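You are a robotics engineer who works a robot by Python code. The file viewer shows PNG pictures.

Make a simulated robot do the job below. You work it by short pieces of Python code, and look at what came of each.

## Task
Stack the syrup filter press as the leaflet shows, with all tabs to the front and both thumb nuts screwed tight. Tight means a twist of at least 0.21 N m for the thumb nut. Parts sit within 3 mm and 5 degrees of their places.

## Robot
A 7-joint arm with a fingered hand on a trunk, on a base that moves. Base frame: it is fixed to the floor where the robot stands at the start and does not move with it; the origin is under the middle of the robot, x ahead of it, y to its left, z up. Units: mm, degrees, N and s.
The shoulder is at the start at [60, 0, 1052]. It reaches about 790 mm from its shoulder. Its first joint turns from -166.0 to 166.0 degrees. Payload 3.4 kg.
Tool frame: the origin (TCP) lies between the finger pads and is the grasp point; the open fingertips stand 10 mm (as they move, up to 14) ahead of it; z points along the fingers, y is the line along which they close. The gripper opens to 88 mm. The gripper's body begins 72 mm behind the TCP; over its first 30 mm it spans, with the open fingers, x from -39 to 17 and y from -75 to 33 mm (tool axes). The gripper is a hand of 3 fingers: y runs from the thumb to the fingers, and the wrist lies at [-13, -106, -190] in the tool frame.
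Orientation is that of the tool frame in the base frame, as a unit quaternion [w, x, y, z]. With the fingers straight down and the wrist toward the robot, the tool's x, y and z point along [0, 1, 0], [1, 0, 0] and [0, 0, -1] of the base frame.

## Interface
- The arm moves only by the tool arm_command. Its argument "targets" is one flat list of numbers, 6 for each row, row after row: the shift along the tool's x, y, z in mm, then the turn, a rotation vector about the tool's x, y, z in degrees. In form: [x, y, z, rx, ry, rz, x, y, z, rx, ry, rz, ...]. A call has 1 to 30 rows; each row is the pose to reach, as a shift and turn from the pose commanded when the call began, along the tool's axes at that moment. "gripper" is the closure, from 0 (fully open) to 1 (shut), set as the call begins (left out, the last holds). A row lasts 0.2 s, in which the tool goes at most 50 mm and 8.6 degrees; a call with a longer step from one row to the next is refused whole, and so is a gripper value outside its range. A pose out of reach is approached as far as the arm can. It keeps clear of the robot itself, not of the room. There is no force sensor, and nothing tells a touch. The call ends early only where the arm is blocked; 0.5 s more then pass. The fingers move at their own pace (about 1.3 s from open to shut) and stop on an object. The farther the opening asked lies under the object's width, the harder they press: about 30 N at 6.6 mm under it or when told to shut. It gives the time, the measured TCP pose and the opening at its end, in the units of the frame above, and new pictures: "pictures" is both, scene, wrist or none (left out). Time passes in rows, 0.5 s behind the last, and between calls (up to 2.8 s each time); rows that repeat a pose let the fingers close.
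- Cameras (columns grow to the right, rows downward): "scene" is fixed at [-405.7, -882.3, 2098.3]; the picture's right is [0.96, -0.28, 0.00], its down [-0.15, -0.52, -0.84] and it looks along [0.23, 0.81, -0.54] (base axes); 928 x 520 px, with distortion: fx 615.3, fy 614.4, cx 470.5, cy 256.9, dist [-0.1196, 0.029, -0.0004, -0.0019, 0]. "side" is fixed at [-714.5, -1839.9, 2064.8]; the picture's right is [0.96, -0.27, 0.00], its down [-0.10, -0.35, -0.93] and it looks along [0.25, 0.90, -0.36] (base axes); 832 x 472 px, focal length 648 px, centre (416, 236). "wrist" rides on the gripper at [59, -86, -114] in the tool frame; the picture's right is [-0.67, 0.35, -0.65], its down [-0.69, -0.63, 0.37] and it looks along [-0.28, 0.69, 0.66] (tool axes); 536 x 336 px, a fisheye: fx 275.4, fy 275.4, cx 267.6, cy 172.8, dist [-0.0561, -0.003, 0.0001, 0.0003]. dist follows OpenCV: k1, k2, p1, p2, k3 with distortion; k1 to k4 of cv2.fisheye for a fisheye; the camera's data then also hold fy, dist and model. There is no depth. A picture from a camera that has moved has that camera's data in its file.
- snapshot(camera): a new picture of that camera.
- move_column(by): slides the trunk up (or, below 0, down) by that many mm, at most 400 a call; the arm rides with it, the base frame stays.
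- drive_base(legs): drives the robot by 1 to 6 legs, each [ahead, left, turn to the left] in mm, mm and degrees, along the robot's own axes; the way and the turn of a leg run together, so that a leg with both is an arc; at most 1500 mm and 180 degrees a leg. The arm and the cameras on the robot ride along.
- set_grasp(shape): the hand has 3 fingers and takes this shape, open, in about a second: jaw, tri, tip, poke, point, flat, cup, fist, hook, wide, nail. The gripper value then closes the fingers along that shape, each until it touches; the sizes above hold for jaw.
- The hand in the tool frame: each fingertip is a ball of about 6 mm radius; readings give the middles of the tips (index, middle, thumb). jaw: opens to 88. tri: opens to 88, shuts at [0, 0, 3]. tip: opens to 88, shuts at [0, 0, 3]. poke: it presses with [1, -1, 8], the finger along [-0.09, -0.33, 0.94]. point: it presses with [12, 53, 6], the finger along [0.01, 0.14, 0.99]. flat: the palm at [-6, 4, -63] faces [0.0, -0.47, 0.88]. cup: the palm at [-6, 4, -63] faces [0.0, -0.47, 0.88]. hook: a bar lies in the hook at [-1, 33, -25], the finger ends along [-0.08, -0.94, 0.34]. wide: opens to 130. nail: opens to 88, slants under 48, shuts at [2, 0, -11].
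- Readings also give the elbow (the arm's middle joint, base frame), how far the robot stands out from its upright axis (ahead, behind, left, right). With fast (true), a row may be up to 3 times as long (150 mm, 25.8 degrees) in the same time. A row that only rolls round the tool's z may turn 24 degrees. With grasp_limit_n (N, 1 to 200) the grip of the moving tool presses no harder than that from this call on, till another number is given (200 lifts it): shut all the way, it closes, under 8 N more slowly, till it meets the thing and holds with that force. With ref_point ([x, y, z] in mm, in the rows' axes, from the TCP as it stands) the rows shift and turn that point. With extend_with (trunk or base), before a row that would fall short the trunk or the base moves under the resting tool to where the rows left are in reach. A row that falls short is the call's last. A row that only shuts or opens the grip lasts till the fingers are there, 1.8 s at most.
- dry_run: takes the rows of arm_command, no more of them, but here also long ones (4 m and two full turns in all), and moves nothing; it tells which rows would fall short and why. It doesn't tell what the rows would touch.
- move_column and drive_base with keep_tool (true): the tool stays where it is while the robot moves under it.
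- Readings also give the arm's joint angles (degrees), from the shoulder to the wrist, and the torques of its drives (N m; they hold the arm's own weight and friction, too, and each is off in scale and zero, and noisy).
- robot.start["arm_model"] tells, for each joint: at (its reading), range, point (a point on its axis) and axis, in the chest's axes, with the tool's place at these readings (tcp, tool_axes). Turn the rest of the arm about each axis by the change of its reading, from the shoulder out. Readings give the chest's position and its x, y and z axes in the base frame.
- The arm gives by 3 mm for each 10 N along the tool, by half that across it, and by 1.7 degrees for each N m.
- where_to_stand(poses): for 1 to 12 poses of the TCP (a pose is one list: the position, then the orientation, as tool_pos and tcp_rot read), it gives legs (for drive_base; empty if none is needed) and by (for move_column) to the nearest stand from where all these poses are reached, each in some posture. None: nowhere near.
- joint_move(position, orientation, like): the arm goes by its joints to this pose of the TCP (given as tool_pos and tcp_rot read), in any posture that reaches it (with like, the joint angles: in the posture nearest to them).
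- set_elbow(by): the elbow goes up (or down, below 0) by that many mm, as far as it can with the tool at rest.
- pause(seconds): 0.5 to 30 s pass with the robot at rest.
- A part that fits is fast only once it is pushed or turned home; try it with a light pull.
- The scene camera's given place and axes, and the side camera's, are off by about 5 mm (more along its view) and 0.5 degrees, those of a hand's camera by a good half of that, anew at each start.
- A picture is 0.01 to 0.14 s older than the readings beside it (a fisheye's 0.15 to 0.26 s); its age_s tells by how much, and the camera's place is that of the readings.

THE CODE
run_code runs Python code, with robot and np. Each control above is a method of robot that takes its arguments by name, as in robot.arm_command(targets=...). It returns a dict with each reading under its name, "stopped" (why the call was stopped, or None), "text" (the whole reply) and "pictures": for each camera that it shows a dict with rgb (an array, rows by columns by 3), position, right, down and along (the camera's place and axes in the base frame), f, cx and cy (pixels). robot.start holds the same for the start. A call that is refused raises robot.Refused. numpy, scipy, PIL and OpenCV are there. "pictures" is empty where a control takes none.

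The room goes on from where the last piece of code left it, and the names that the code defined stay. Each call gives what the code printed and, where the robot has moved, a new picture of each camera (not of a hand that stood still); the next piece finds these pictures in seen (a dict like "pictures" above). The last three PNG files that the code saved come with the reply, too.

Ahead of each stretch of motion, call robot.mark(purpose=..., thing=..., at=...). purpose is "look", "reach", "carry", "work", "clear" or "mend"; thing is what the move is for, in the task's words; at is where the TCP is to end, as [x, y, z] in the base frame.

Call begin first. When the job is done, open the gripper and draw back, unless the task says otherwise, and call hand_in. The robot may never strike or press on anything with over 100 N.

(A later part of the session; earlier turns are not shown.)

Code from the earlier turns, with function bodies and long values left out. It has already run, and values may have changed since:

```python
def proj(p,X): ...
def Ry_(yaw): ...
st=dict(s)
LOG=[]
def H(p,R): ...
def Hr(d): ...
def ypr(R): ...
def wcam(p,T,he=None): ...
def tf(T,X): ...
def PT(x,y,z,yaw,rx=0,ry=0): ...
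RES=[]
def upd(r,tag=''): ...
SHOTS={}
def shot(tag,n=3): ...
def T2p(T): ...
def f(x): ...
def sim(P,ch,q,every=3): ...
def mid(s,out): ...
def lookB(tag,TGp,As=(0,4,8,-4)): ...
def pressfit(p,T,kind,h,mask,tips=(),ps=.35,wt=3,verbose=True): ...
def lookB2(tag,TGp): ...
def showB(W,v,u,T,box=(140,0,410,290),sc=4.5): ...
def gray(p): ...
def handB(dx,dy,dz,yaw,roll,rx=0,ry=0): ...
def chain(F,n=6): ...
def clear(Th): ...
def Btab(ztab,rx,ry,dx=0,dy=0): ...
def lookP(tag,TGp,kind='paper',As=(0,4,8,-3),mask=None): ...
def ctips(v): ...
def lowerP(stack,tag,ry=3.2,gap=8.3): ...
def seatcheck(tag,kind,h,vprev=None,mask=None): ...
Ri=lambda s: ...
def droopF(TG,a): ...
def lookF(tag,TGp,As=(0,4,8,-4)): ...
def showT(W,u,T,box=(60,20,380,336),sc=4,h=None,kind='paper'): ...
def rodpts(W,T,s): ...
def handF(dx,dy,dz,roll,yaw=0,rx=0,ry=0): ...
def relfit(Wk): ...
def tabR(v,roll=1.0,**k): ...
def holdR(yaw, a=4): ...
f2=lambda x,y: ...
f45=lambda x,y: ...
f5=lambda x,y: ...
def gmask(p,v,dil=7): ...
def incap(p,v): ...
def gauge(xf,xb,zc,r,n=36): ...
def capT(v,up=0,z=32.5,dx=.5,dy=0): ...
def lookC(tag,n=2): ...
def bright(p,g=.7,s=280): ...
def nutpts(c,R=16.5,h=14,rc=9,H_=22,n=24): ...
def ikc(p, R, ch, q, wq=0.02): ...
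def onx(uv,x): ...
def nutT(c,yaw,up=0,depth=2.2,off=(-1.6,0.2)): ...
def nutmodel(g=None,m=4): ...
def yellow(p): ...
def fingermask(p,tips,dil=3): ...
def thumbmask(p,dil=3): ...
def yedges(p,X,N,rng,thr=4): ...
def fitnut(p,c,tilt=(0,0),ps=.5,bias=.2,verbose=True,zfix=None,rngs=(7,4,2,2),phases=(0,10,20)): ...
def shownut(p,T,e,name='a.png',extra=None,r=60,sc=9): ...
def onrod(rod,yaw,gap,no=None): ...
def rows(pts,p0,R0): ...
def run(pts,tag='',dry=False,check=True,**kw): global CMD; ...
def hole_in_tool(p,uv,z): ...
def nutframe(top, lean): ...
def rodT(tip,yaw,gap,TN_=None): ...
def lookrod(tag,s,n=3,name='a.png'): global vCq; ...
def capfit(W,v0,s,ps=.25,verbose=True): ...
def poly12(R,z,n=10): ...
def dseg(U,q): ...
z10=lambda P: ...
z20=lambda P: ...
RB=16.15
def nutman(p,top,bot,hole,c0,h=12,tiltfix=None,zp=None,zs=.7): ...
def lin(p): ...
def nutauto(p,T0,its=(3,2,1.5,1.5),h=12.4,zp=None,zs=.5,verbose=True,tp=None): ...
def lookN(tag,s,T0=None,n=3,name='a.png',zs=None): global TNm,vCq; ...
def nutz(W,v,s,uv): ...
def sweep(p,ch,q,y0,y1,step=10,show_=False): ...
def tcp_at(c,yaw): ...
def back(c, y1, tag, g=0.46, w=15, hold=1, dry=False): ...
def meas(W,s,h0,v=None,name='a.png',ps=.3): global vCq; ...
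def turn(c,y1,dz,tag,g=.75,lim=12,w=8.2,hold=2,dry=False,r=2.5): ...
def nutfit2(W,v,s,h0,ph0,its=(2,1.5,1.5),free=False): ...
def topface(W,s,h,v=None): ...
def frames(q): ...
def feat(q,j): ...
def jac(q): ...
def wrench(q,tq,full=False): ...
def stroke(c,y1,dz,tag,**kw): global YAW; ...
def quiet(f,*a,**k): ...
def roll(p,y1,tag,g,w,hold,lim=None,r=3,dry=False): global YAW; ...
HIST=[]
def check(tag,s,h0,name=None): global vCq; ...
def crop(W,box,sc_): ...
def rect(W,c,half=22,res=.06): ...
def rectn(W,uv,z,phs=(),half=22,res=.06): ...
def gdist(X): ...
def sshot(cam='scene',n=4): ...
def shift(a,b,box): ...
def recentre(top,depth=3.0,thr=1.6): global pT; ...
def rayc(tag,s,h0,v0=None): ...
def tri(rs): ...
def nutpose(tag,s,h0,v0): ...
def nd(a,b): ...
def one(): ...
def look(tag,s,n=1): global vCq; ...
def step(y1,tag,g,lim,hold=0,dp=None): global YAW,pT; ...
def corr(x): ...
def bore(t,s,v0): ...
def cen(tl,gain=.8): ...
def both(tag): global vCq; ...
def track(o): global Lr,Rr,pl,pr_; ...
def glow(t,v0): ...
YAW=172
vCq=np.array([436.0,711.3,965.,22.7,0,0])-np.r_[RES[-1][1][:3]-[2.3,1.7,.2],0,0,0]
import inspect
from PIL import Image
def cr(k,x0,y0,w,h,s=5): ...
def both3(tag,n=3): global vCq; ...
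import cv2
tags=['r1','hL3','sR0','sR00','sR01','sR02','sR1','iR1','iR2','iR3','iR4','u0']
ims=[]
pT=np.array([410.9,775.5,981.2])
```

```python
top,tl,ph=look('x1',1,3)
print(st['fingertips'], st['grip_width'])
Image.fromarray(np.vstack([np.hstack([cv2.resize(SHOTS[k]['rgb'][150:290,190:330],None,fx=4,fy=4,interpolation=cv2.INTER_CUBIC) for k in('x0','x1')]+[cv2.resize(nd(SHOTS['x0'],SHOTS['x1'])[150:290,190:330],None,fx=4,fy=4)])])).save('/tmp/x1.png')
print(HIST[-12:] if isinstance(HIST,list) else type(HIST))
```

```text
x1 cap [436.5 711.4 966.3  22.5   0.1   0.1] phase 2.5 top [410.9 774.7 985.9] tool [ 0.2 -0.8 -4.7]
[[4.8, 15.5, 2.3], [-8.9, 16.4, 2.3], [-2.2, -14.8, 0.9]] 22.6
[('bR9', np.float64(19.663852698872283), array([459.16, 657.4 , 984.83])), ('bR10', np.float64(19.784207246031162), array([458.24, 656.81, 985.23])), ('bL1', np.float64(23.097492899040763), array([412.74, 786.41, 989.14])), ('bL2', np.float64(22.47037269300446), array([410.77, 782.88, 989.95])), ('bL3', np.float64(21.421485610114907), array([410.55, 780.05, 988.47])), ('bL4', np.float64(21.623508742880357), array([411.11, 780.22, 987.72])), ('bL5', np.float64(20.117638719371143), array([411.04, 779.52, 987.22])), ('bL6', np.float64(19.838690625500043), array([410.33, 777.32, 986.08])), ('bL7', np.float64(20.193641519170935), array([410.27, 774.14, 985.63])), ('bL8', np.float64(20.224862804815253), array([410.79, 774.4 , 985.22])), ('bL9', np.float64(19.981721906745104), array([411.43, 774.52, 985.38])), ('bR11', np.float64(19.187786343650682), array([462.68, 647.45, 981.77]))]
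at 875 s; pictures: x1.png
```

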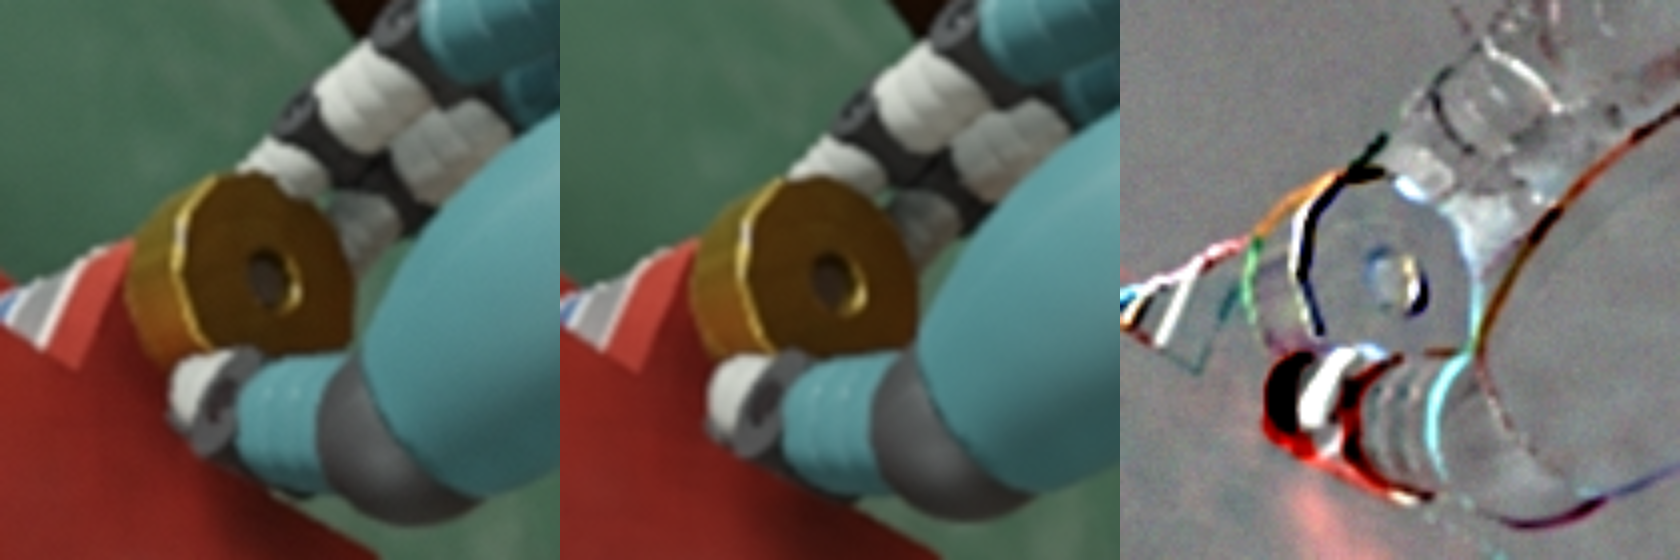

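```python
print(RB)
pT=np.array([410.8,775.1,981.2])
robot.mark(purpose="work", thing="thumb nut", at=[float(x) for x in pT])
x=step(YAW-23,'jL1',.79,19,hold=3)
top,tl,ph=look('x2',1,1); print(st['joint torques'])
```

```text
16.15
jL1 t 876.7 yaw 82 dev [-0.2  0.3  0.4] w 18.6 F [0.1 0.8 0.4] Mz -0.08 tips [[6.7, 14.3, 3.5], [-10.7, 13.7, 2.3], [-3.2, -16.1, 2.3]]
    x2 cap [436.2 711.  965.2  22.2   0.1  -0.1] phase 5.6 top [410.5 774.5 984.8] tool [ 0.2 -0.7 -3.6]
[-0.49, -6.57, -0.8, -6.01, 0.58, -0.05, 0.11]
at 877 s; pictures: scene, wrist, side
```

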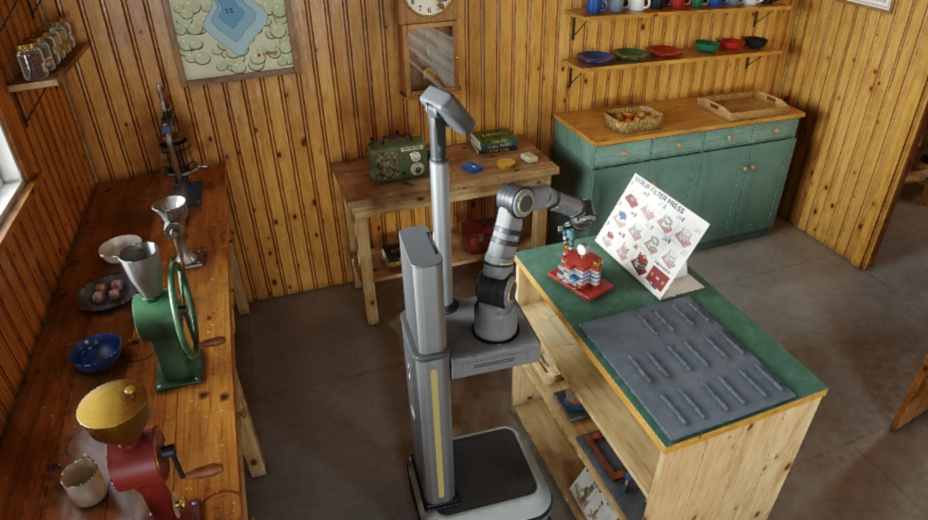

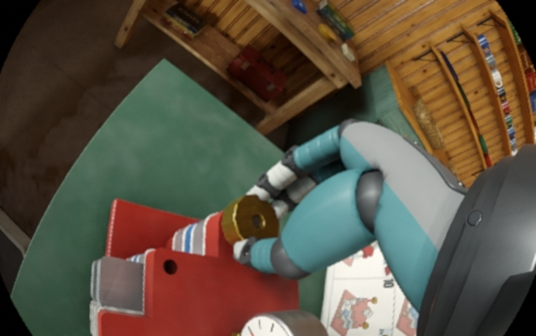

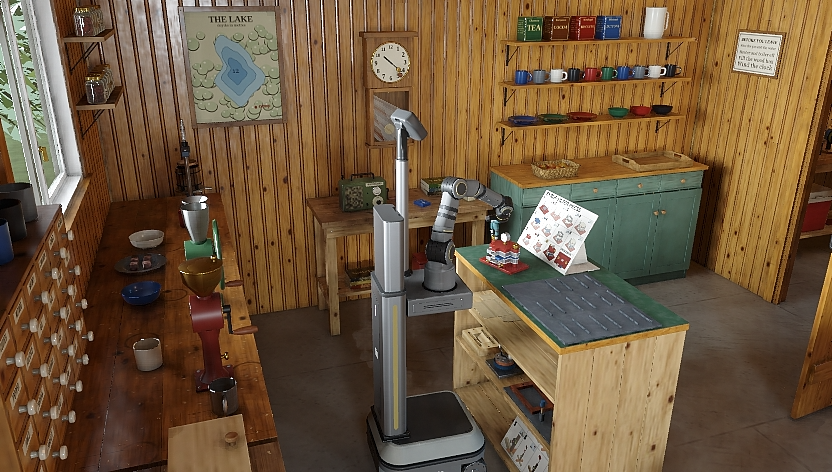

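```python
print(type(LOG),len(LOG)); 
e=LOG[-1]; print(type(e), e if not isinstance(e,dict) else e.keys())
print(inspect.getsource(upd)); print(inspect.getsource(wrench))
top,tl,ph=look('x3',1,3)
Image.fromarray(np.vstack([np.hstack([cv2.resize(SHOTS[k]['rgb'][150:290,190:330],None,fx=4,fy=4,interpolation=cv2.INTER_CUBIC) for k in ks]) for ks in (('x1','x2','x3'),('hL1','hL2','hL3'))])).save('/tmp/x1.png')
```

```text
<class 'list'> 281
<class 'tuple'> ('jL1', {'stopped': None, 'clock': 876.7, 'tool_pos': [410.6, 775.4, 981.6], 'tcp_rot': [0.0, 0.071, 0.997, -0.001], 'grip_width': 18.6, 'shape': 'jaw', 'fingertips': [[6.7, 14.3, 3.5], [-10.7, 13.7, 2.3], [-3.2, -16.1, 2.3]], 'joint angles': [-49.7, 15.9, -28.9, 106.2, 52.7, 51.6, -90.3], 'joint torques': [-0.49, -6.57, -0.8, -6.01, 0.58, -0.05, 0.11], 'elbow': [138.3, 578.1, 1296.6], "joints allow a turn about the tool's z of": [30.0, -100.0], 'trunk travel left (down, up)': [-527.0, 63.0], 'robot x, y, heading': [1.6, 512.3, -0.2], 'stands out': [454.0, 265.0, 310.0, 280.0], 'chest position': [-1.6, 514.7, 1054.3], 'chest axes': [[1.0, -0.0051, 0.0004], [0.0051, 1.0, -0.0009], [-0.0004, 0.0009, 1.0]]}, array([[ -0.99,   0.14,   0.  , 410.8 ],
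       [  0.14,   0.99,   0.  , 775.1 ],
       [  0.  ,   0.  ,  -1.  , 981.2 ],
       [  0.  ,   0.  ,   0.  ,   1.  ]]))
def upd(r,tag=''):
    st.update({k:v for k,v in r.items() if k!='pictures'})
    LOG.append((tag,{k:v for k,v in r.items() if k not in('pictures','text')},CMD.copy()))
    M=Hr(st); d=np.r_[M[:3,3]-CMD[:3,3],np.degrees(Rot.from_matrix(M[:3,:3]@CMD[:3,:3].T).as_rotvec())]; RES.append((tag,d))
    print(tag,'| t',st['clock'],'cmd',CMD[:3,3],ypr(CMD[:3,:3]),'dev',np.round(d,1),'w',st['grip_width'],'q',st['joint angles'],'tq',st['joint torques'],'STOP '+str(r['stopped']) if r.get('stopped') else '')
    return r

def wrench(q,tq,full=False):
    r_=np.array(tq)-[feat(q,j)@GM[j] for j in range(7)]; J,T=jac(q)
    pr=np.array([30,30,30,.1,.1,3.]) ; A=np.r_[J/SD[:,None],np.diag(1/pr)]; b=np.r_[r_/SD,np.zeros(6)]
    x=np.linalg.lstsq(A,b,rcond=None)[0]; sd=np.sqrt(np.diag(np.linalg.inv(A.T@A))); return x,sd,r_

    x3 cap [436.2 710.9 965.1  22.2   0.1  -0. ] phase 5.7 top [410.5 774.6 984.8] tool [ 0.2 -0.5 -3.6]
at 877 s; pictures: x1.png
```

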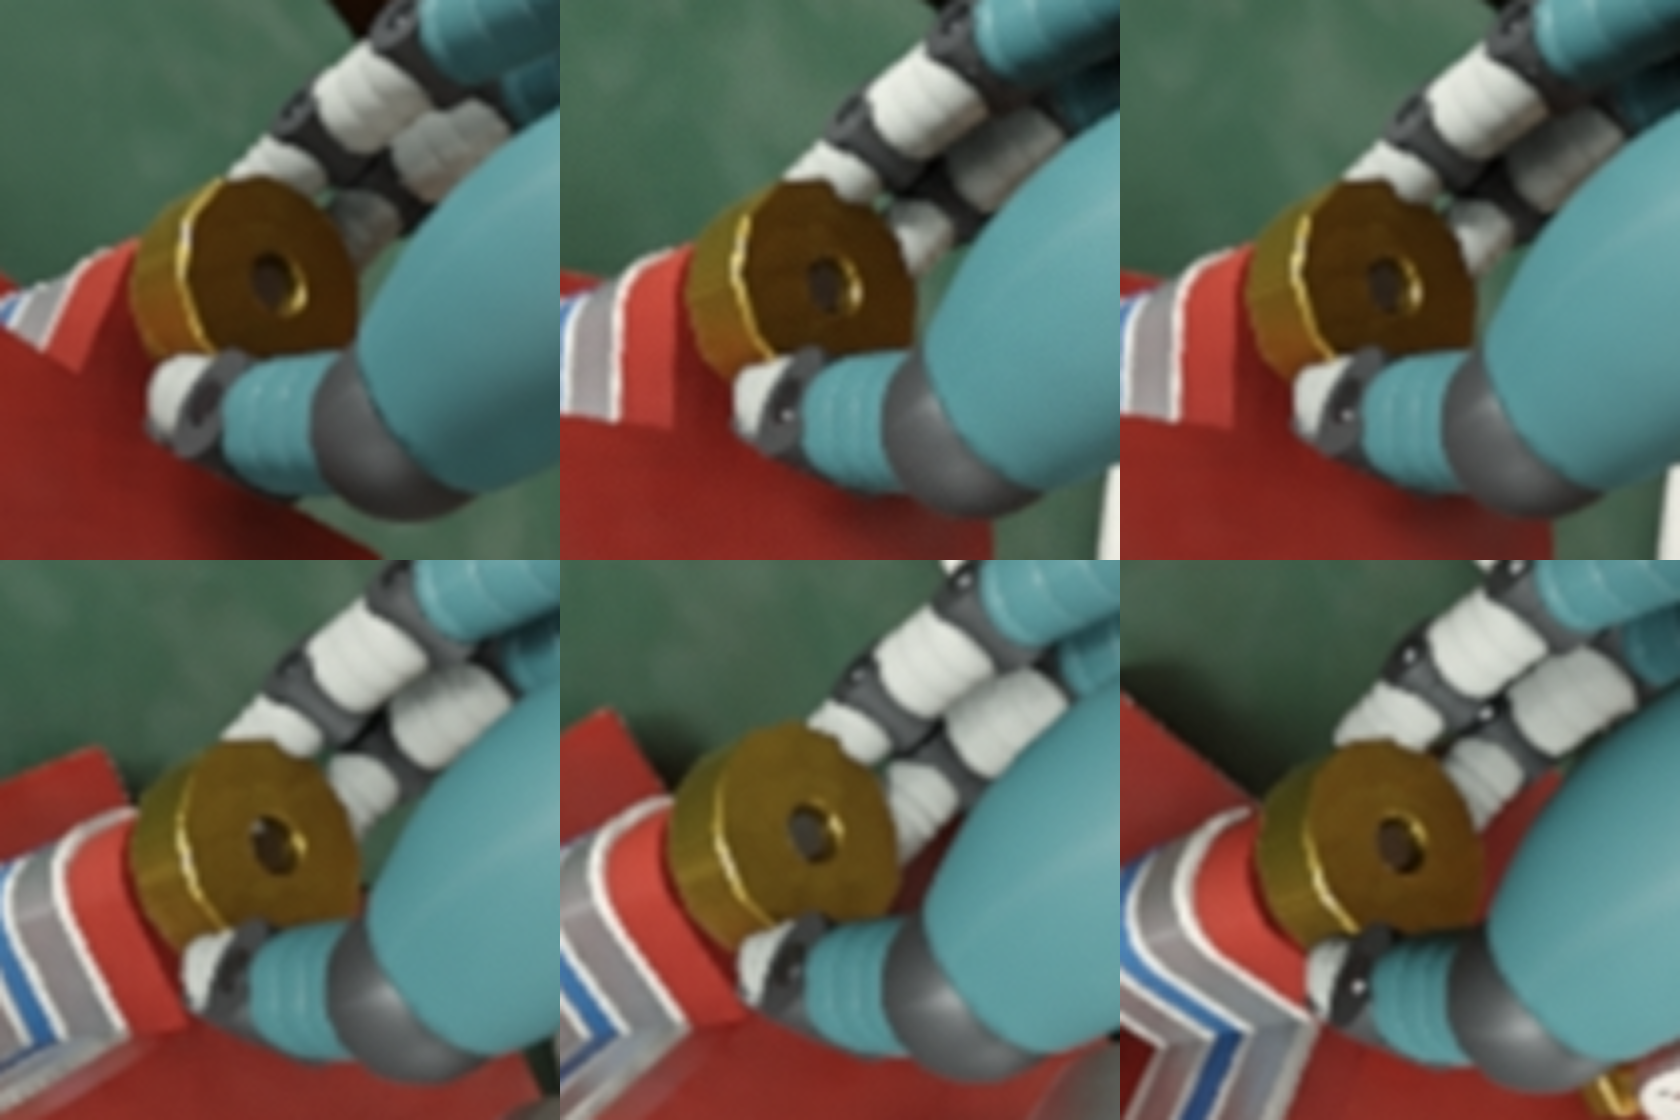

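```python
for tag,d,C in LOG[-50:]:
    if 'joint torques' not in d: continue
    x,sd,r_=wrench(np.array(d['joint angles']),d['joint torques'])
    print(f"{tag:9s} t {d['clock']:6.1f} yaw {ypr(C[:3,:3])[0]:6.1f} w {d['grip_width']:5.1f} F {x[:3].round(1)} Mz {x[5]:5.2f} sd {sd[5]:.2f} J7 {d['joint torques'][6]:5.2f} r7 {r_[6]:5.2f} q7 {d['joint angles'][6]:6.1f} tips {d['fingertips']}")
```

```text
0.08 J7  0.05 r7  0.02 q7   32.6 tips [[5.3, 49.2, 1.8], [-9.0, 50.1, 2.7], [0.0, -50.1, 0.2]]
toL2      t  676.9 yaw  135.0 w  47.2 F [-0.3 -0.1 -0.3] Mz -0.02 sd 0.07 J7  0.05 r7  0.02 q7 -122.5 tips [[4.9, 30.0, 4.4], [-8.7, 29.5, 2.6], [-0.2, -29.7, 3.2]]
centre    t  682.1 yaw  135.0 w  47.2 F [-0.6  0.  -0.2] Mz -0.04 sd 0.07 J7  0.08 r7  0.05 q7 -122.4 tips [[4.9, 30.0, 4.4], [-8.7, 29.5, 2.6], [-0.2, -29.7, 3.2]]
mL1       t  685.0 yaw  100.0 w  20.0 F [-0.1  2.1  2.4] Mz -0.04 sd 0.07 J7  0.10 r7  0.07 q7 -101.5 tips [[5.4, 13.9, 3.7], [-8.7, 16.2, 2.7], [-0.1, -15.6, 1.8]]
mL2       t  688.3 yaw   70.0 w  19.4 F [ 0.8 -2.9  1.1] Mz -0.09 sd 0.08 J7  0.01 r7 -0.02 q7  -76.2 tips [[5.4, 16.6, 2.9], [-9.9, 17.4, 4.3], [0.4, -16.3, 2.8]]
mL3       t  691.8 yaw   45.0 w  19.2 F [ 0.6 -2.   1.7] Mz -0.04 sd 0.09 J7  0.00 r7 -0.03 q7  -32.2 tips [[5.4, 16.6, 2.9], [-10.6, 16.4, 4.8], [0.4, -16.3, 2.8]]
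mL4       t  693.4 yaw   10.0 w  19.3 F [-0.2 -3.3  1.6] Mz  0.00 sd 0.08 J7 -0.08 r7 -0.11 q7   58.7 tips [[6.1, 17.1, 4.2], [-10.6, 16.4, 4.8], [0.1, -17.2, 3.0]]
mL5       t  695.0 yaw  -23.0 w  19.2 F [-2.2  0.6  0.1] Mz -0.10 sd 0.07 J7  0.06 r7  0.03 q7   91.6 tips [[6.1, 17.1, 4.2], [-10.6, 16.4, 4.8], [-1.2, -16.7, 3.7]]
backL10   t  701.1 yaw  160.0 w  48.7 F [-0.4  0.  -0.3] Mz  0.08 sd 0.07 J7 -0.01 r7 -0.04 q7 -134.8 tips [[5.6, 29.0, 4.2], [-9.2, 30.0, 3.7], [0.3, -31.0, 3.5]]
turnL11   t  706.5 yaw  -23.0 w  23.4 F [0.1 1.6 0.8] Mz -0.12 sd 0.07 J7  0.17 r7  0.14 q7   90.0 tips [[5.4, 17.7, 4.2], [-9.4, 17.3, 3.0], [-2.1, -19.5, 1.8]]
backL12   t  709.2 yaw   70.0 w  43.9 F [ 0.2 -0.  -0. ] Mz  0.09 sd 0.08 J7 -0.02 r7 -0.05 q7  -76.4 tips [[5.1, 28.1, 4.6], [-8.8, 28.2, 3.4], [0.0, -29.0, 2.2]]
fL1       t  711.6 yaw   48.0 w  22.6 F [ 2.3 -2.5  1.6] Mz -0.30 sd 0.09 J7  0.16 r7  0.13 q7  -40.6 tips [[5.6, 16.4, 2.8], [-8.9, 19.0, 3.2], [-3.5, -17.3, 2.6]]
fL2       t  712.7 yaw   37.0 w  22.9 F [ 4.  -3.1  2.7] Mz -0.46 sd 0.09 J7  0.28 r7  0.25 q7  -10.1 tips [[6.2, 14.6, 3.0], [-8.2, 20.1, 2.5], [-3.5, -17.3, 2.6]]
toR2      t  717.0 yaw   58.0 w  45.5 F [ 0.3 -0.  -0.4] Mz  0.06 sd 0.08 J7 -0.03 r7 -0.06 q7  -86.1 tips [[5.6, 29.1, 3.0], [-8.6, 29.0, 2.5], [-0.1, -30.5, 2.1]]
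fR1       t  719.0 yaw   36.0 w  23.6 F [ 2.7 -2.1  2.6] Mz -0.16 sd 0.08 J7  0.07 r7  0.04 q7  -55.9 tips [[5.3, 17.9, 2.9], [-8.8, 18.1, 2.9], [-0.7, -17.6, 2.1]]
fR2       t  720.0 yaw   22.0 w  23.2 F [ 2.  -4.1  0.9] Mz -0.19 sd 0.09 J7  0.05 r7  0.02 q7  -20.6 tips [[4.8, 16.5, 3.3], [-8.8, 18.1, 2.9], [-0.7, -17.6, 2.1]]
fR3       t  721.4 yaw    8.0 w  22.6 F [ 0.6 -3.8  1. ] Mz -0.20 sd 0.08 J7  0.07 r7  0.04 q7   25.4 tips [[4.8, 16.5, 3.3], [-10.7, 18.3, 3.1], [-0.7, -17.6, 2.1]]
fR4       t  723.7 yaw  -10.0 w  22.5 F [-0.2 -6.5  1.5] Mz -0.25 sd 0.08 J7  0.03 r7  0.00 q7   63.4 tips [[7.1, 16.4, 2.5], [-9.2, 18.6, 2.7], [-1.4, -17.1, 2.3]]
fR5       t  726.3 yaw  -28.0 w  22.6 F [-3.8 -9.1  1.4] Mz -0.26 sd 0.07 J7 -0.04 r7 -0.07 q7   81.5 tips [[6.3, 16.8, 2.8], [-9.2, 17.7, 2.5], [-0.3, -18.4, 2.9]]
backR12   t  732.2 yaw   58.0 w  45.7 F [ 0.2  0.  -0.2] Mz  0.06 sd 0.08 J7  0.00 r7 -0.03 q7  -86.1 tips [[6.2, 28.7, 2.5], [-9.3, 27.6, 2.8], [-0.3, -29.9, 1.8]]
turnR13   t  746.4 yaw -122.0 w  21.1 F [-0.5 -0.5  0.9] Mz  0.06 sd 0.07 J7  0.01 r7 -0.02 q7  132.7 tips [[4.9, 15.5, 3.2], [-8.4, 16.1, 2.5], [0.3, -18.0, 1.6]]
backR13   t  751.4 yaw   66.0 w  45.1 F [ 0.1 -0.1 -0.4] Mz  0.09 sd 0.08 J7 -0.02 r7 -0.05 q7  -94.4 tips [[5.4, 28.8, 2.7], [-8.8, 29.2, 2.7], [-0.7, -30.0, 2.9]]
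toL3      t  755.4 yaw  170.0 w  45.1 F [-0.   0.3 -0.1] Mz  0.08 sd 0.07 J7 -0.02 r7 -0.05 q7 -145.7 tips [[5.4, 28.8, 2.7], [-8.8, 29.2, 2.7], [-0.7, -30.0, 2.9]]
turnL13   t  763.3 yaw  -23.0 w  24.1 F [ -8.2 -14.5   3.6] Mz -0.15 sd 0.07 J7 -0.29 r7 -0.32 q7   77.4 tips [[6.2, 13.0, 2.0], [-10.5, 20.7, 2.8], [4.1, -13.4, 1.0]]
backL13   t  767.6 yaw   70.0 w  43.9 F [-0.  -0.4 -0.3] Mz  0.06 sd 0.08 J7 -0.01 r7 -0.04 q7  -78.6 tips [[4.8, 27.4, 3.4], [-8.3, 27.8, 3.7], [0.0, -28.3, 2.7]]
gL1       t  769.7 yaw   46.0 w  23.2 F [ 2.  -3.6  2.6] Mz -0.34 sd 0.09 J7  0.17 r7  0.14 q7  -39.1 tips [[7.1, 16.2, 3.0], [-9.6, 19.5, 3.1], [-4.3, -18.0, 2.5]]
toR3      t  774.3 yaw   58.0 w  45.0 F [ 0.5 -0.1 -0. ] Mz  0.07 sd 0.08 J7 -0.02 r7 -0.05 q7  -88.6 tips [[5.6, 28.7, 3.5], [-8.9, 28.9, 2.4], [-0.1, -30.1, 2.0]]
gR1       t  776.2 yaw   41.0 w  22.0 F [ 1.5 -1.9  3.6] Mz -0.26 sd 0.08 J7  0.19 r7  0.16 q7  -67.1 tips [[7.9, 17.1, 3.0], [-8.8, 17.6, 3.0], [-4.1, -18.3, 1.4]]
gR2       t  777.6 yaw   34.0 w  21.7 F [ 0.6 -1.6  3.8] Mz -0.30 sd 0.08 J7  0.23 r7  0.20 q7  -54.0 tips [[5.9, 18.2, 2.5], [-8.8, 17.3, 3.2], [-2.6, -18.2, 1.7]]
relR3     t  781.5 yaw   31.0 w  45.0 F [ 0.6  0.1 -0.6] Mz  0.07 sd 0.09 J7 -0.02 r7 -0.05 q7  -25.7 tips [[4.6, 28.1, 2.9], [-9.2, 29.6, 2.9], [-0.3, -29.6, 1.5]]
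toL4      t  787.6 yaw   74.0 w  45.0 F [-0.7 -1.2  1.2] Mz -0.02 sd 0.08 J7  0.06 r7  0.03 q7  -84.5 tips [[4.6, 28.1, 2.9], [-9.2, 29.6, 2.9], [-0.3, -29.6, 1.5]]
turnL14   t  792.3 yaw    0.0 w  23.6 F [ 0.6 10.   0.4] Mz -0.31 sd 0.08 J7  0.56 r7  0.53 q7   38.6 tips [[3.6, 16.1, 2.8], [-9.0, 15.9, 1.8], [-4.7, -18.1, 1.7]]
relL4     t  796.5 yaw   20.0 w  45.4 F [ 0.6  0.5 -0.9] Mz  0.02 sd 0.08 J7  0.03 r7  0.00 q7   -9.2 tips [[4.9, 28.5, 3.5], [-9.1, 29.6, 2.7], [-0.2, -30.4, 1.5]]
toL5      t  808.6 yaw  172.0 w  45.4 F [ 0.   0.3 -0.2] Mz -0.05 sd 0.07 J7  0.05 r7  0.02 q7 -147.1 tips [[4.9, 28.5, 3.5], [-9.1, 29.6, 2.7], [-0.2, -30.4, 1.5]]
turnL15   t  821.8 yaw   70.0 w  22.9 F [-1.5  0.9 -1.2] Mz  0.02 sd 0.08 J7  0.07 r7  0.04 q7  -79.1 tips [[4.7, 16.9, 3.0], [-8.9, 17.5, 2.7], [-1.1, -16.7, 2.5]]
hL1       t  825.7 yaw   50.0 w  19.1 F [-1.9 -0.   3.4] Mz -0.19 sd 0.08 J7  0.25 r7  0.22 q7  -48.9 tips [[6.3, 16.6, 3.1], [-10.2, 16.3, 3.4], [-5.4, -16.0, 2.6]]
hL2       t  826.8 yaw   40.0 w  18.2 F [-4.3  5.   2. ] Mz -0.19 sd 0.09 J7  0.39 r7  0.36 q7  -24.7 tips [[4.9, 16.1, 3.4], [-9.4, 14.0, 3.1], [-3.9, -16.4, 1.7]]
relL5     t  829.9 yaw   40.0 w  42.0 F [-0.3 -0.2  0.4] Mz  0.00 sd 0.09 J7  0.03 r7  0.00 q7  -23.2 tips [[4.9, 27.4, 3.7], [-8.7, 28.2, 4.4], [0.2, -28.8, 3.4]]
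hL3       t  832.7 yaw   17.0 w  21.7 F [ 0.6 -2.5  3.5] Mz -0.32 sd 0.08 J7  0.21 r7  0.18 q7   37.8 tips [[7.1, 17.1, 2.8], [-8.7, 18.3, 3.2], [-5.9, -16.1, 2.7]]
toR4      t  837.3 yaw   58.0 w  45.2 F [ 0.8  0.8 -2. ] Mz -0.07 sd 0.08 J7  0.07 r7  0.04 q7  -29.9 tips [[4.9, 29.0, 2.9], [-9.0, 29.5, 2.8], [0.1, -30.3, 2.3]]
centre    t  838.0 yaw   58.0 w  45.2 F [-0.   0.5 -0.4] Mz -0.01 sd 0.08 J7  0.06 r7  0.03 q7  -29.6 tips [[4.9, 29.0, 2.9], [-9.0, 29.5, 2.8], [0.1, -30.3, 2.3]]
iR1       t  840.4 yaw   44.0 w  21.5 F [3.9 0.3 1.7] Mz -0.16 sd 0.09 J7  0.12 r7  0.09 q7  -16.1 tips [[5.4, 16.9, 3.0], [-9.4, 15.3, 2.8], [-3.2, -19.5, 1.8]]
iR2       t  844.5 yaw   40.0 w  20.3 F [-0.9  2.1  1.6] Mz -0.14 sd 0.09 J7  0.22 r7  0.19 q7  -12.1 tips [[5.9, 15.9, 4.1], [-9.1, 14.8, 1.4], [-0.7, -17.4, 2.5]]
iR3       t  846.0 yaw   15.0 w  20.4 F [-1.7  6.3  2.2] Mz -0.19 sd 0.08 J7  0.40 r7  0.37 q7   18.0 tips [[5.0, 15.9, 3.3], [-7.6, 14.9, 1.9], [-3.9, -17.0, 2.0]]
iR4       t  847.2 yaw   -5.0 w  19.5 F [-0.7  8.4  3.4] Mz -0.30 sd 0.08 J7  0.51 r7  0.48 q7   63.7 tips [[5.0, 15.9, 3.3], [-7.6, 14.9, 1.9], [-7.2, -15.9, 1.7]]
relR5     t  850.8 yaw   20.0 w  45.8 F [ 0.5 -0.5 -0.6] Mz  0.04 sd 0.09 J7  0.01 r7 -0.02 q7  -13.5 tips [[5.5, 28.0, 3.4], [-9.3, 29.6, 2.7], [0.0, -30.2, 3.7]]
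toL6      t  857.0 yaw  172.0 w  45.8 F [0.1 0.4 0. ] Mz  0.06 sd 0.07 J7 -0.02 r7 -0.05 q7 -147.7 tips [[5.5, 28.0, 3.4], [-9.3, 29.6, 2.7], [0.0, -30.2, 3.7]]
turnL16   t  872.7 yaw  105.0 w  22.6 F [-1.7 -0.1 -1. ] Mz -0.08 sd 0.07 J7  0.12 r7  0.09 q7 -107.4 tips [[4.8, 15.5, 2.3], [-8.9, 16.4, 2.3], [-2.2, -14.8, 0.9]]
jL1       t  876.7 yaw   82.0 w  18.6 F [0.1 0.8 0.4] Mz -0.08 sd 0.08 J7  0.11 r7  0.08 q7  -90.3 tips [[6.7, 14.3, 3.5], [-10.7, 13.7, 2.3], [-3.2, -16.1, 2.3]]
at 877 s; pictures: none, as the robot has not moved
```

```python
x=step(YAW-15,'jL2',.79,19)
top,tl,ph=look('x4',1,2); print(st['joint torques'])
Image.fromarray(np.vstack([np.hstack([cv2.resize(SHOTS[k]['rgb'][150:290,190:330],None,fx=4,fy=4,interpolation=cv2.INTER_CUBIC) for k in ks]) for ks in (('x1','x3','x4'),)])).save('/tmp/x1.png')
```

```text
jL2 t 877.8 yaw 67 dev [ 1.3  1.3 -0.1] w 18.6 F [-0.6  1.8  0.6] Mz -0.02 tips [[5.9, 15.1, 4.2], [-9.4, 13.6, 2.5], [-3.2, -16.1, 2.3]]
    x4 cap [435.3 711.1 964.1  22.8   1.1  -0. ] phase 1.1 top [409.  774.2 985. ] tool [ 1.3 -1.6 -3.8]
[-0.74, -6.44, 0.6, -5.4, 0.78, 0.06, 0.1]
at 878 s; pictures: scene, wrist, side, x1.png
```

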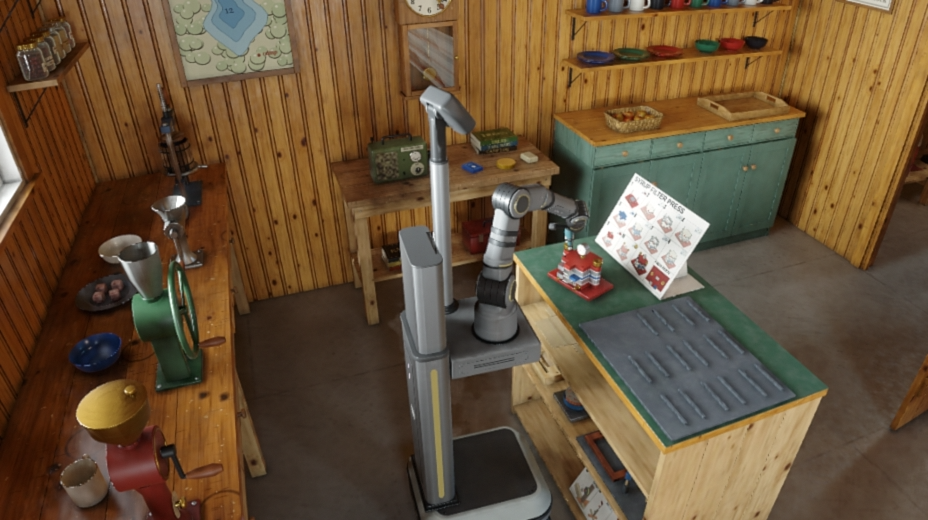

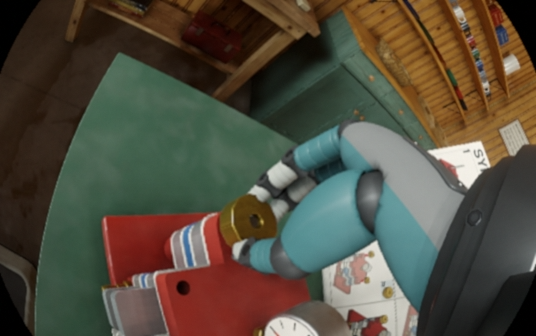

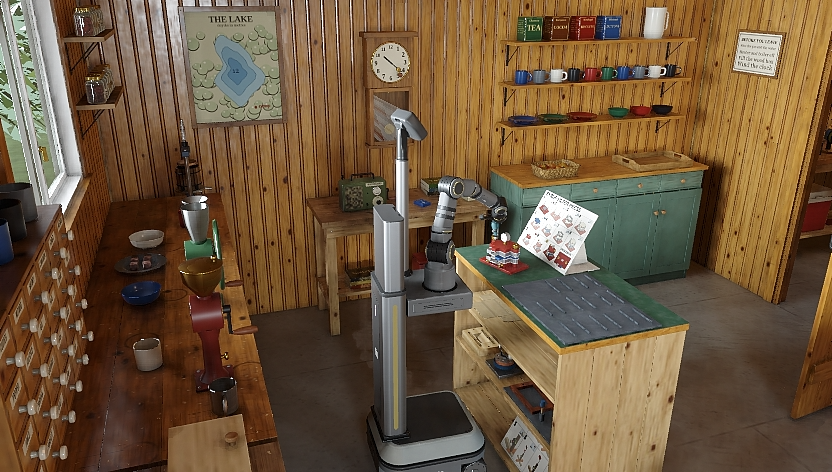

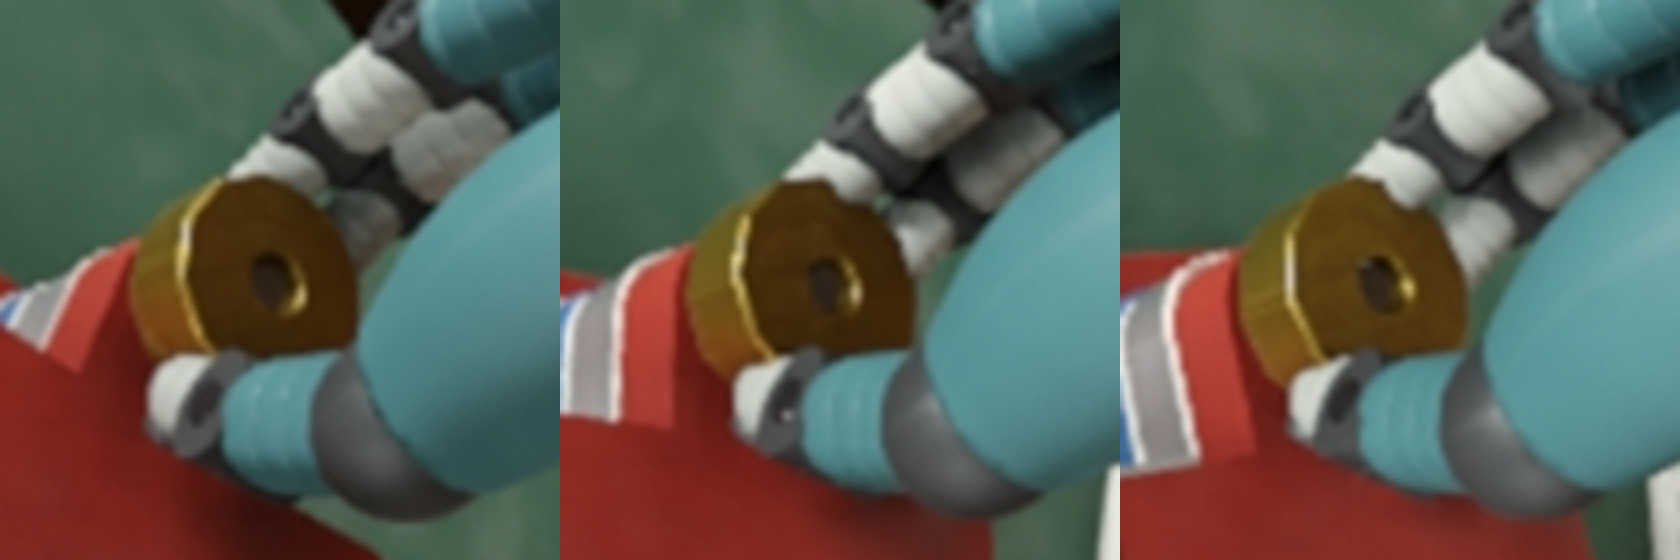

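```python
W=shot('x5',8)
def cands(tag,s=1):
    W=SHOTS[tag]; v,tip,e=capfit(W,vCq,s,.15,False); Tc_=PT(*v); out=[]
    for ph in(0,7.5,15,22.5):
        T0_=Tc_@PT(-.4,s*68.05+.5,19.6,ph); T_,e2=nutauto(W,T0_,its=(3,2,1.5,1.5),verbose=False,tp=.1,zp=T0_[2,3],zs=.1)
        x=np.mean(np.minimum([min(abs(dseg(proj(W,tf(T_,poly12(RB+.1,z))),q)) for z in(-.35,-12.1)) for q in e2],.6))-.01*len(e2)
        out.append((round(x,3),round((T2p(T_)[3]-22.5)%30,1),len(e2),T_))
    return out
def ov(tag,T_,s=8,box=(215,185,80,70)):
    W=SHOTS[tag]; x0,y0,w,h=box
    a=np.clip(255*(W['rgb'][y0:y0+h,x0:x0+w]/255.)**.7,0,255).astype(np.uint8); a=cv2.resize(a,None,fx=s,fy=s,interpolation=cv2.INTER_CUBIC).copy()
    if T_ is not None:
        for u in proj(W,tf(T_,poly12(RB+.1,-.35))): cv2.circle(a,(int((u[0]-x0+.5)*s),int((u[1]-y0+.5)*s)),3,(0,255,255),-1)
    cv2.putText(a,tag,(4,20),0,.7,(255,255,255),2); return a
ims=[]
for k in('x1','x3','x5'):
    c=cands(k); print(k,[x[:3] for x in c]); b=min(c,key=lambda x:x[0]); ims.append(np.vstack([ov(k,None,7),ov(k,b[3],7)]))
Image.fromarray(np.hstack(ims)).save('/tmp/x1.png')
```

```text
x1 [(np.float64(0.074), np.float64(2.4), 26), (np.float64(0.072), np.float64(2.4), 26), (np.float64(0.049), np.float64(2.4), 23), (np.float64(0.076), np.float64(2.4), 26)]
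x3 [(np.float64(0.046), np.float64(5.4), 26), (np.float64(0.053), np.float64(5.4), 25), (np.float64(0.076), np.float64(5.6), 24), (np.float64(0.09), np.float64(4.2), 25)]
x5 [(np.float64(0.04), np.float64(1.5), 26), (np.float64(0.043), np.float64(0.2), 25), (np.float64(0.057), np.float64(27.0), 26), (np.float64(0.037), np.float64(1.3), 26)]
at 878 s; pictures: x1.png
```

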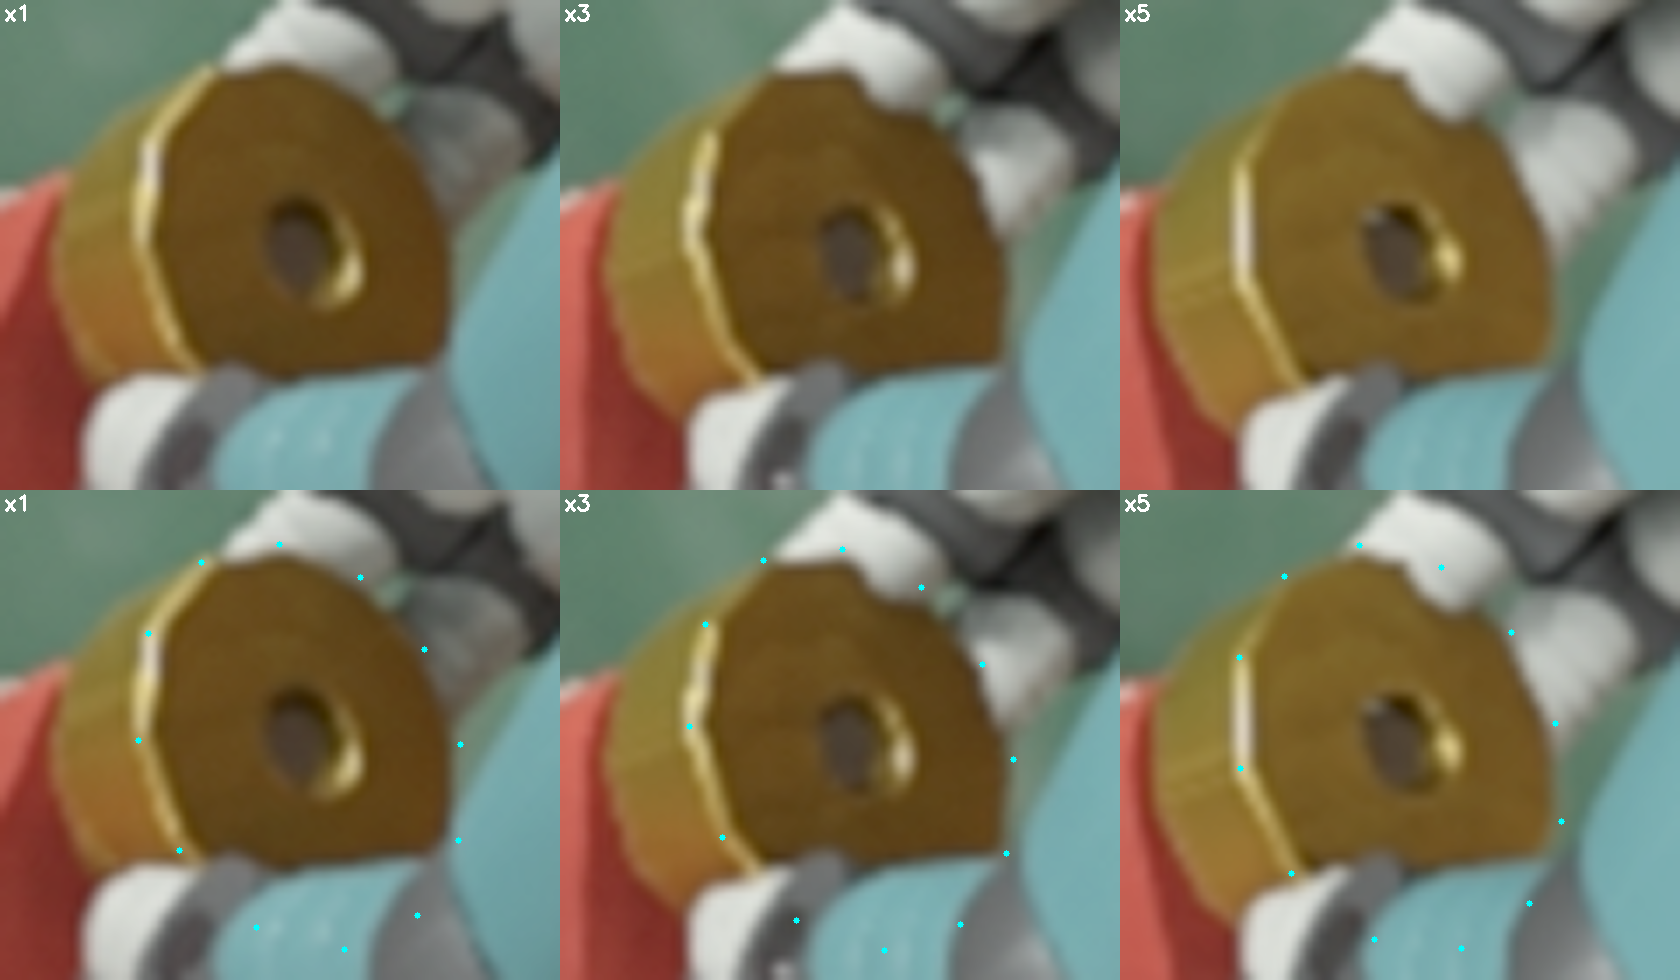

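```python
quiet(run,[(pT,Ry_(YAW))]*3,'relL6',gripper=.48)
print(st['clock'],st['grip_width'],RES[-1][1].round(1))
top,tl,ph=look('x6',1,2)
c=cands('x6'); print([x[:3] for x in c])
```

```text
879.6 44.9 [ 0.1  0.4 -0.1  0.2 -0.2  0. ]
    x6 cap [435.3 710.4 966.   22.8   0.1   0. ] phase 0.7 top [409.1 773.4 985.5] tool [ 0.9 -2.2 -4.3]
[(np.float64(0.113), np.float64(0.4), 27), (np.float64(0.108), np.float64(29.6), 28), (np.float64(0.104), np.float64(28.6), 28), (np.float64(0.092), np.float64(0.5), 28)]
at 880 s; pictures: scene, wrist, side
```

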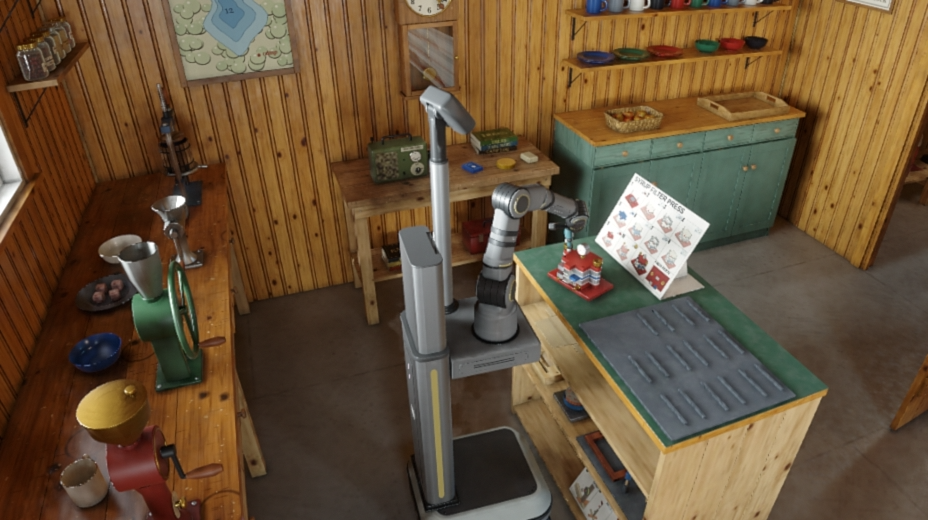

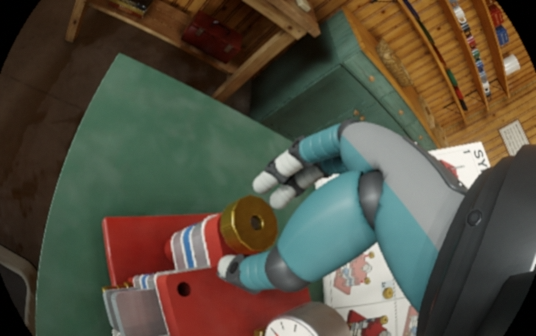

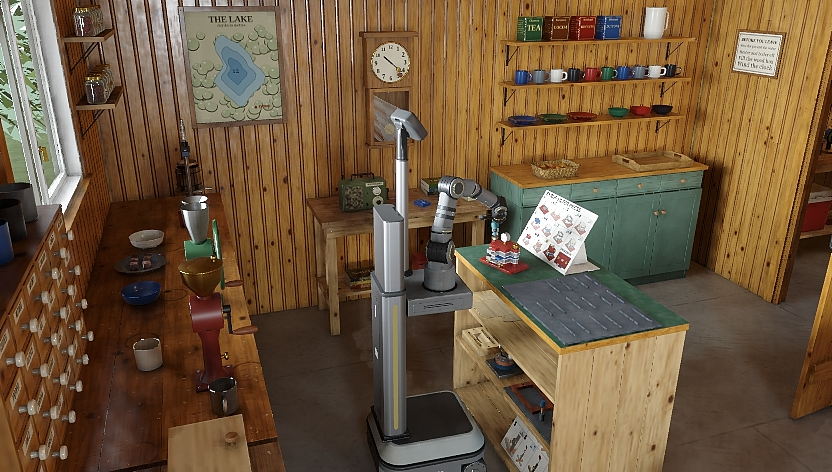

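```python
for tag,d,C in LOG:
    if tag in('fL1','gL1','hL1','hL3'): print(tag,C[:3,3])
pT=np.array([409.4,773.8,981.2])
robot.mark(purpose="work", thing="thumb nut", at=[float(x) for x in pT])
x=step(YAW-23,'jL3',.79,19,hold=4)
top,tl,ph=look('x7',1,2); print(st['joint torques'])
```

```text
Traceback (most recent call last):
  File "code353", line 1, in <module>
    for tag,d,C in LOG:
        ^^^^^^^
ValueError: not enough values to unpack (expected 3, got 2)
at 880 s; pictures: none, as the robot has not moved
```

```python
pT=np.array([409.4,773.8,981.2])
robot.mark(purpose="work", thing="thumb nut", at=[float(x) for x in pT])
x=step(YAW-23,'jL3',.79,19,hold=4)
top,tl,ph=look('x7',1,2); print(st['joint torques'])
```

```text
jL3 t 882.2 yaw 44 dev [-2.2  3.6 -0.8] w 23.0 F [ 4.4 -5.9  0.2] Mz -0.31 tips [[6.2, 16.8, 2.7], [-8.7, 19.2, 3.4], [-4.2, -17.3, 2.0]]
    x7 cap [437.7 709.5 958.2  18.9   0.   -0. ] phase 19.0 top [414.4 773.5 977.8] tool [-3.7  3.3  3.4]
[2.78, -4.38, -4.92, -5.69, -0.45, -1.16, 0.05]
at 882 s; pictures: scene, wrist, side
```

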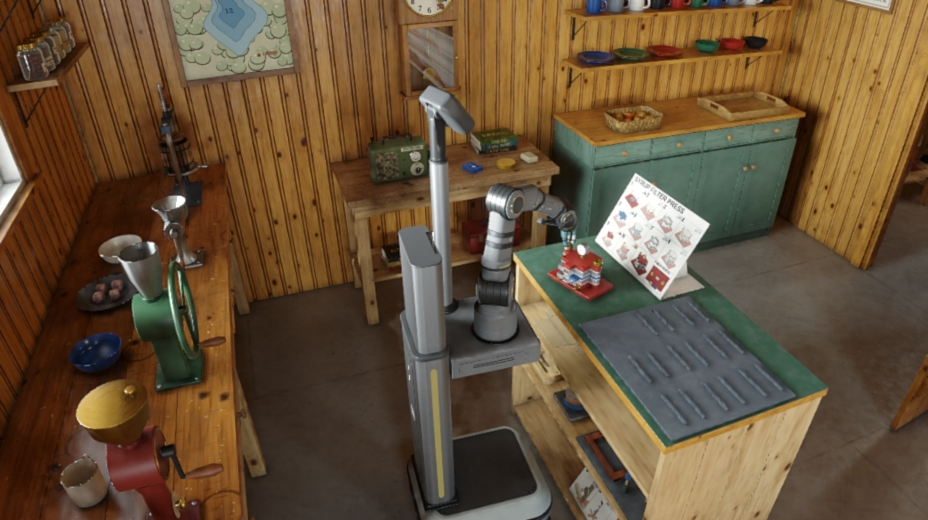

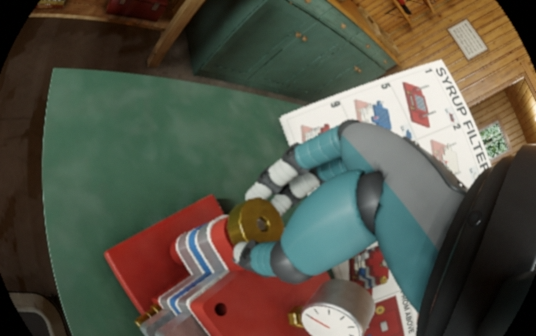

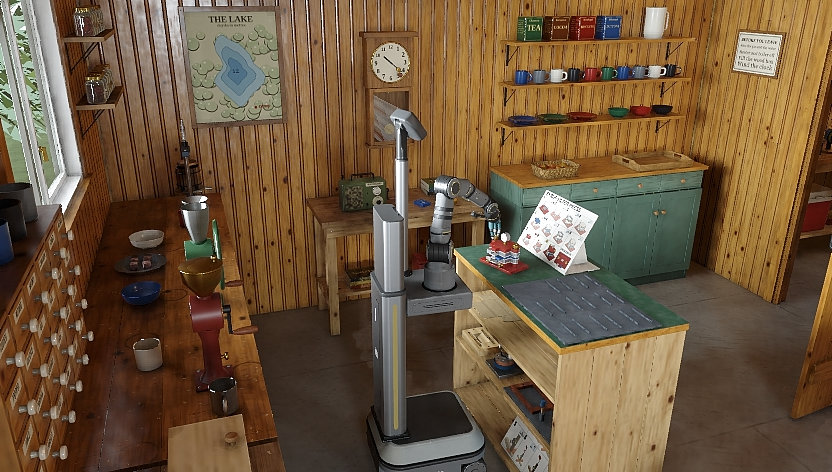

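```python
vCq=np.array([435.6,710.8,965.3,22.6,0,0])
W=shot('x8',4); M=Hr(st); W2=wcam(dict(W),M); W2['T']=M; SHOTS['x8m']=W2
T_,v=nutpose('x8m',1,19.6,vCq); print(v.round(1),T_[:3,3].round(1),(T2p(T_)[3]-v[3])%30)
c=cands('x8m'); print([x[:3] for x in c]); b=min(c,key=lambda x:x[0])
Image.fromarray(np.hstack([ov('x8m',None,7),ov('x8m',b[3],7)])).save('/tmp/x1.png')
```

```text
[435.7 711.9 963.6  22.4   0.9  -0.4] [409.6 775.2 984.2] 28.989462808946307
[(np.float64(0.023), np.float64(28.9), 22), (np.float64(0.038), np.float64(28.7), 22), (np.float64(0.12), np.float64(25.4), 18), (np.float64(0.023), np.float64(28.9), 22)]
at 884 s; pictures: x1.png
```

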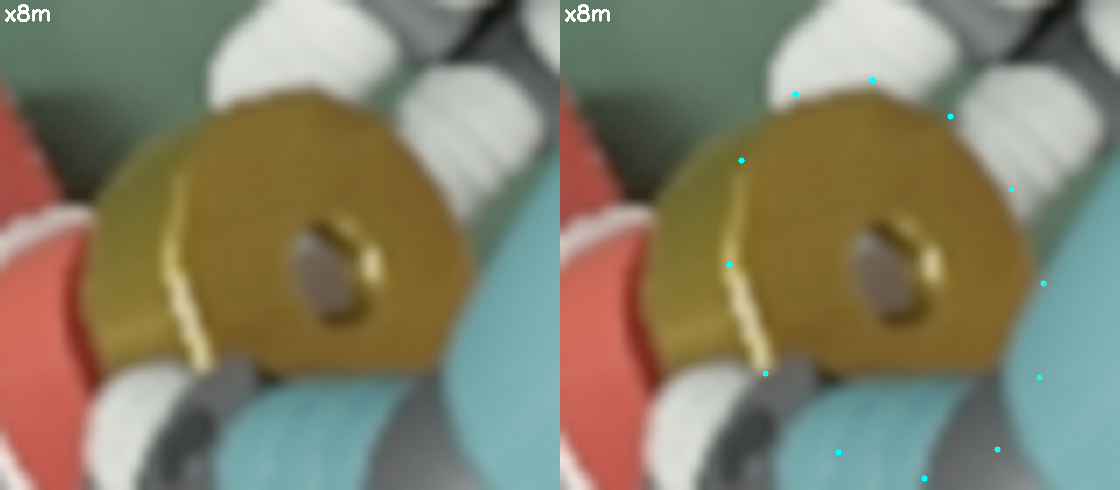

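```python
NU=np.array([[410.,774.5,985.],[462.5,648.5,985.],[436,711,965.]])
for p,y in [((455,644,1046),31),((430,630,1085),30),((400,620,1085),30),((380,635,1105),20),((420,600,1085),35),((400,600,1080),40),((440,600,1080),30),((420,590,1085),20)]:
    M=H(np.array(p,float),Ry_(y)); Wc=wcam(dict(SHOTS['x8']),M); print(p,y,proj(Wc,NU).round().tolist(),np.linalg.norm(NU-Wc['position'],axis=1).round())
Image.fromarray(np.hstack([SHOTS['u0']['rgb'],SHOTS['end7']['rgb']])).save('/tmp/x2.png'); print(SHOTS['end7']['T'][:3,3],ypr(SHOTS['end7']['T'][:3,:3]))
```

```text
(455, 644, 1046) 31 [[101.0, 93.0], [208.0, 232.0], [141.0, 172.0]] [222. 206. 220.]
(430, 630, 1085) 30 [[112.0, 104.0], [202.0, 217.0], [147.0, 169.0]] [267. 252. 268.]
(400, 620, 1085) 30 [[138.0, 93.0], [222.0, 199.0], [169.0, 154.0]] [283. 270. 284.]
(380, 635, 1105) 20 [[130.0, 114.0], [224.0, 201.0], [169.0, 166.0]] [291. 296. 302.]
(420, 600, 1085) 35 [[130.0, 78.0], [203.0, 187.0], [156.0, 140.0]] [292. 263. 285.]
(400, 600, 1080) 40 [[161.0, 78.0], [227.0, 187.0], [183.0, 139.0]] [301. 272. 293.]
(440, 600, 1080) 30 [[100.0, 77.0], [183.0, 188.0], [131.0, 140.0]] [277. 246. 270.]
(420, 590, 1085) 20 [[88.0, 77.0], [183.0, 171.0], [126.0, 133.0]] [282. 258. 278.]
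[ 365.  650. 1110.] [0. 0. 0.]
at 884 s; pictures: x2.png
```

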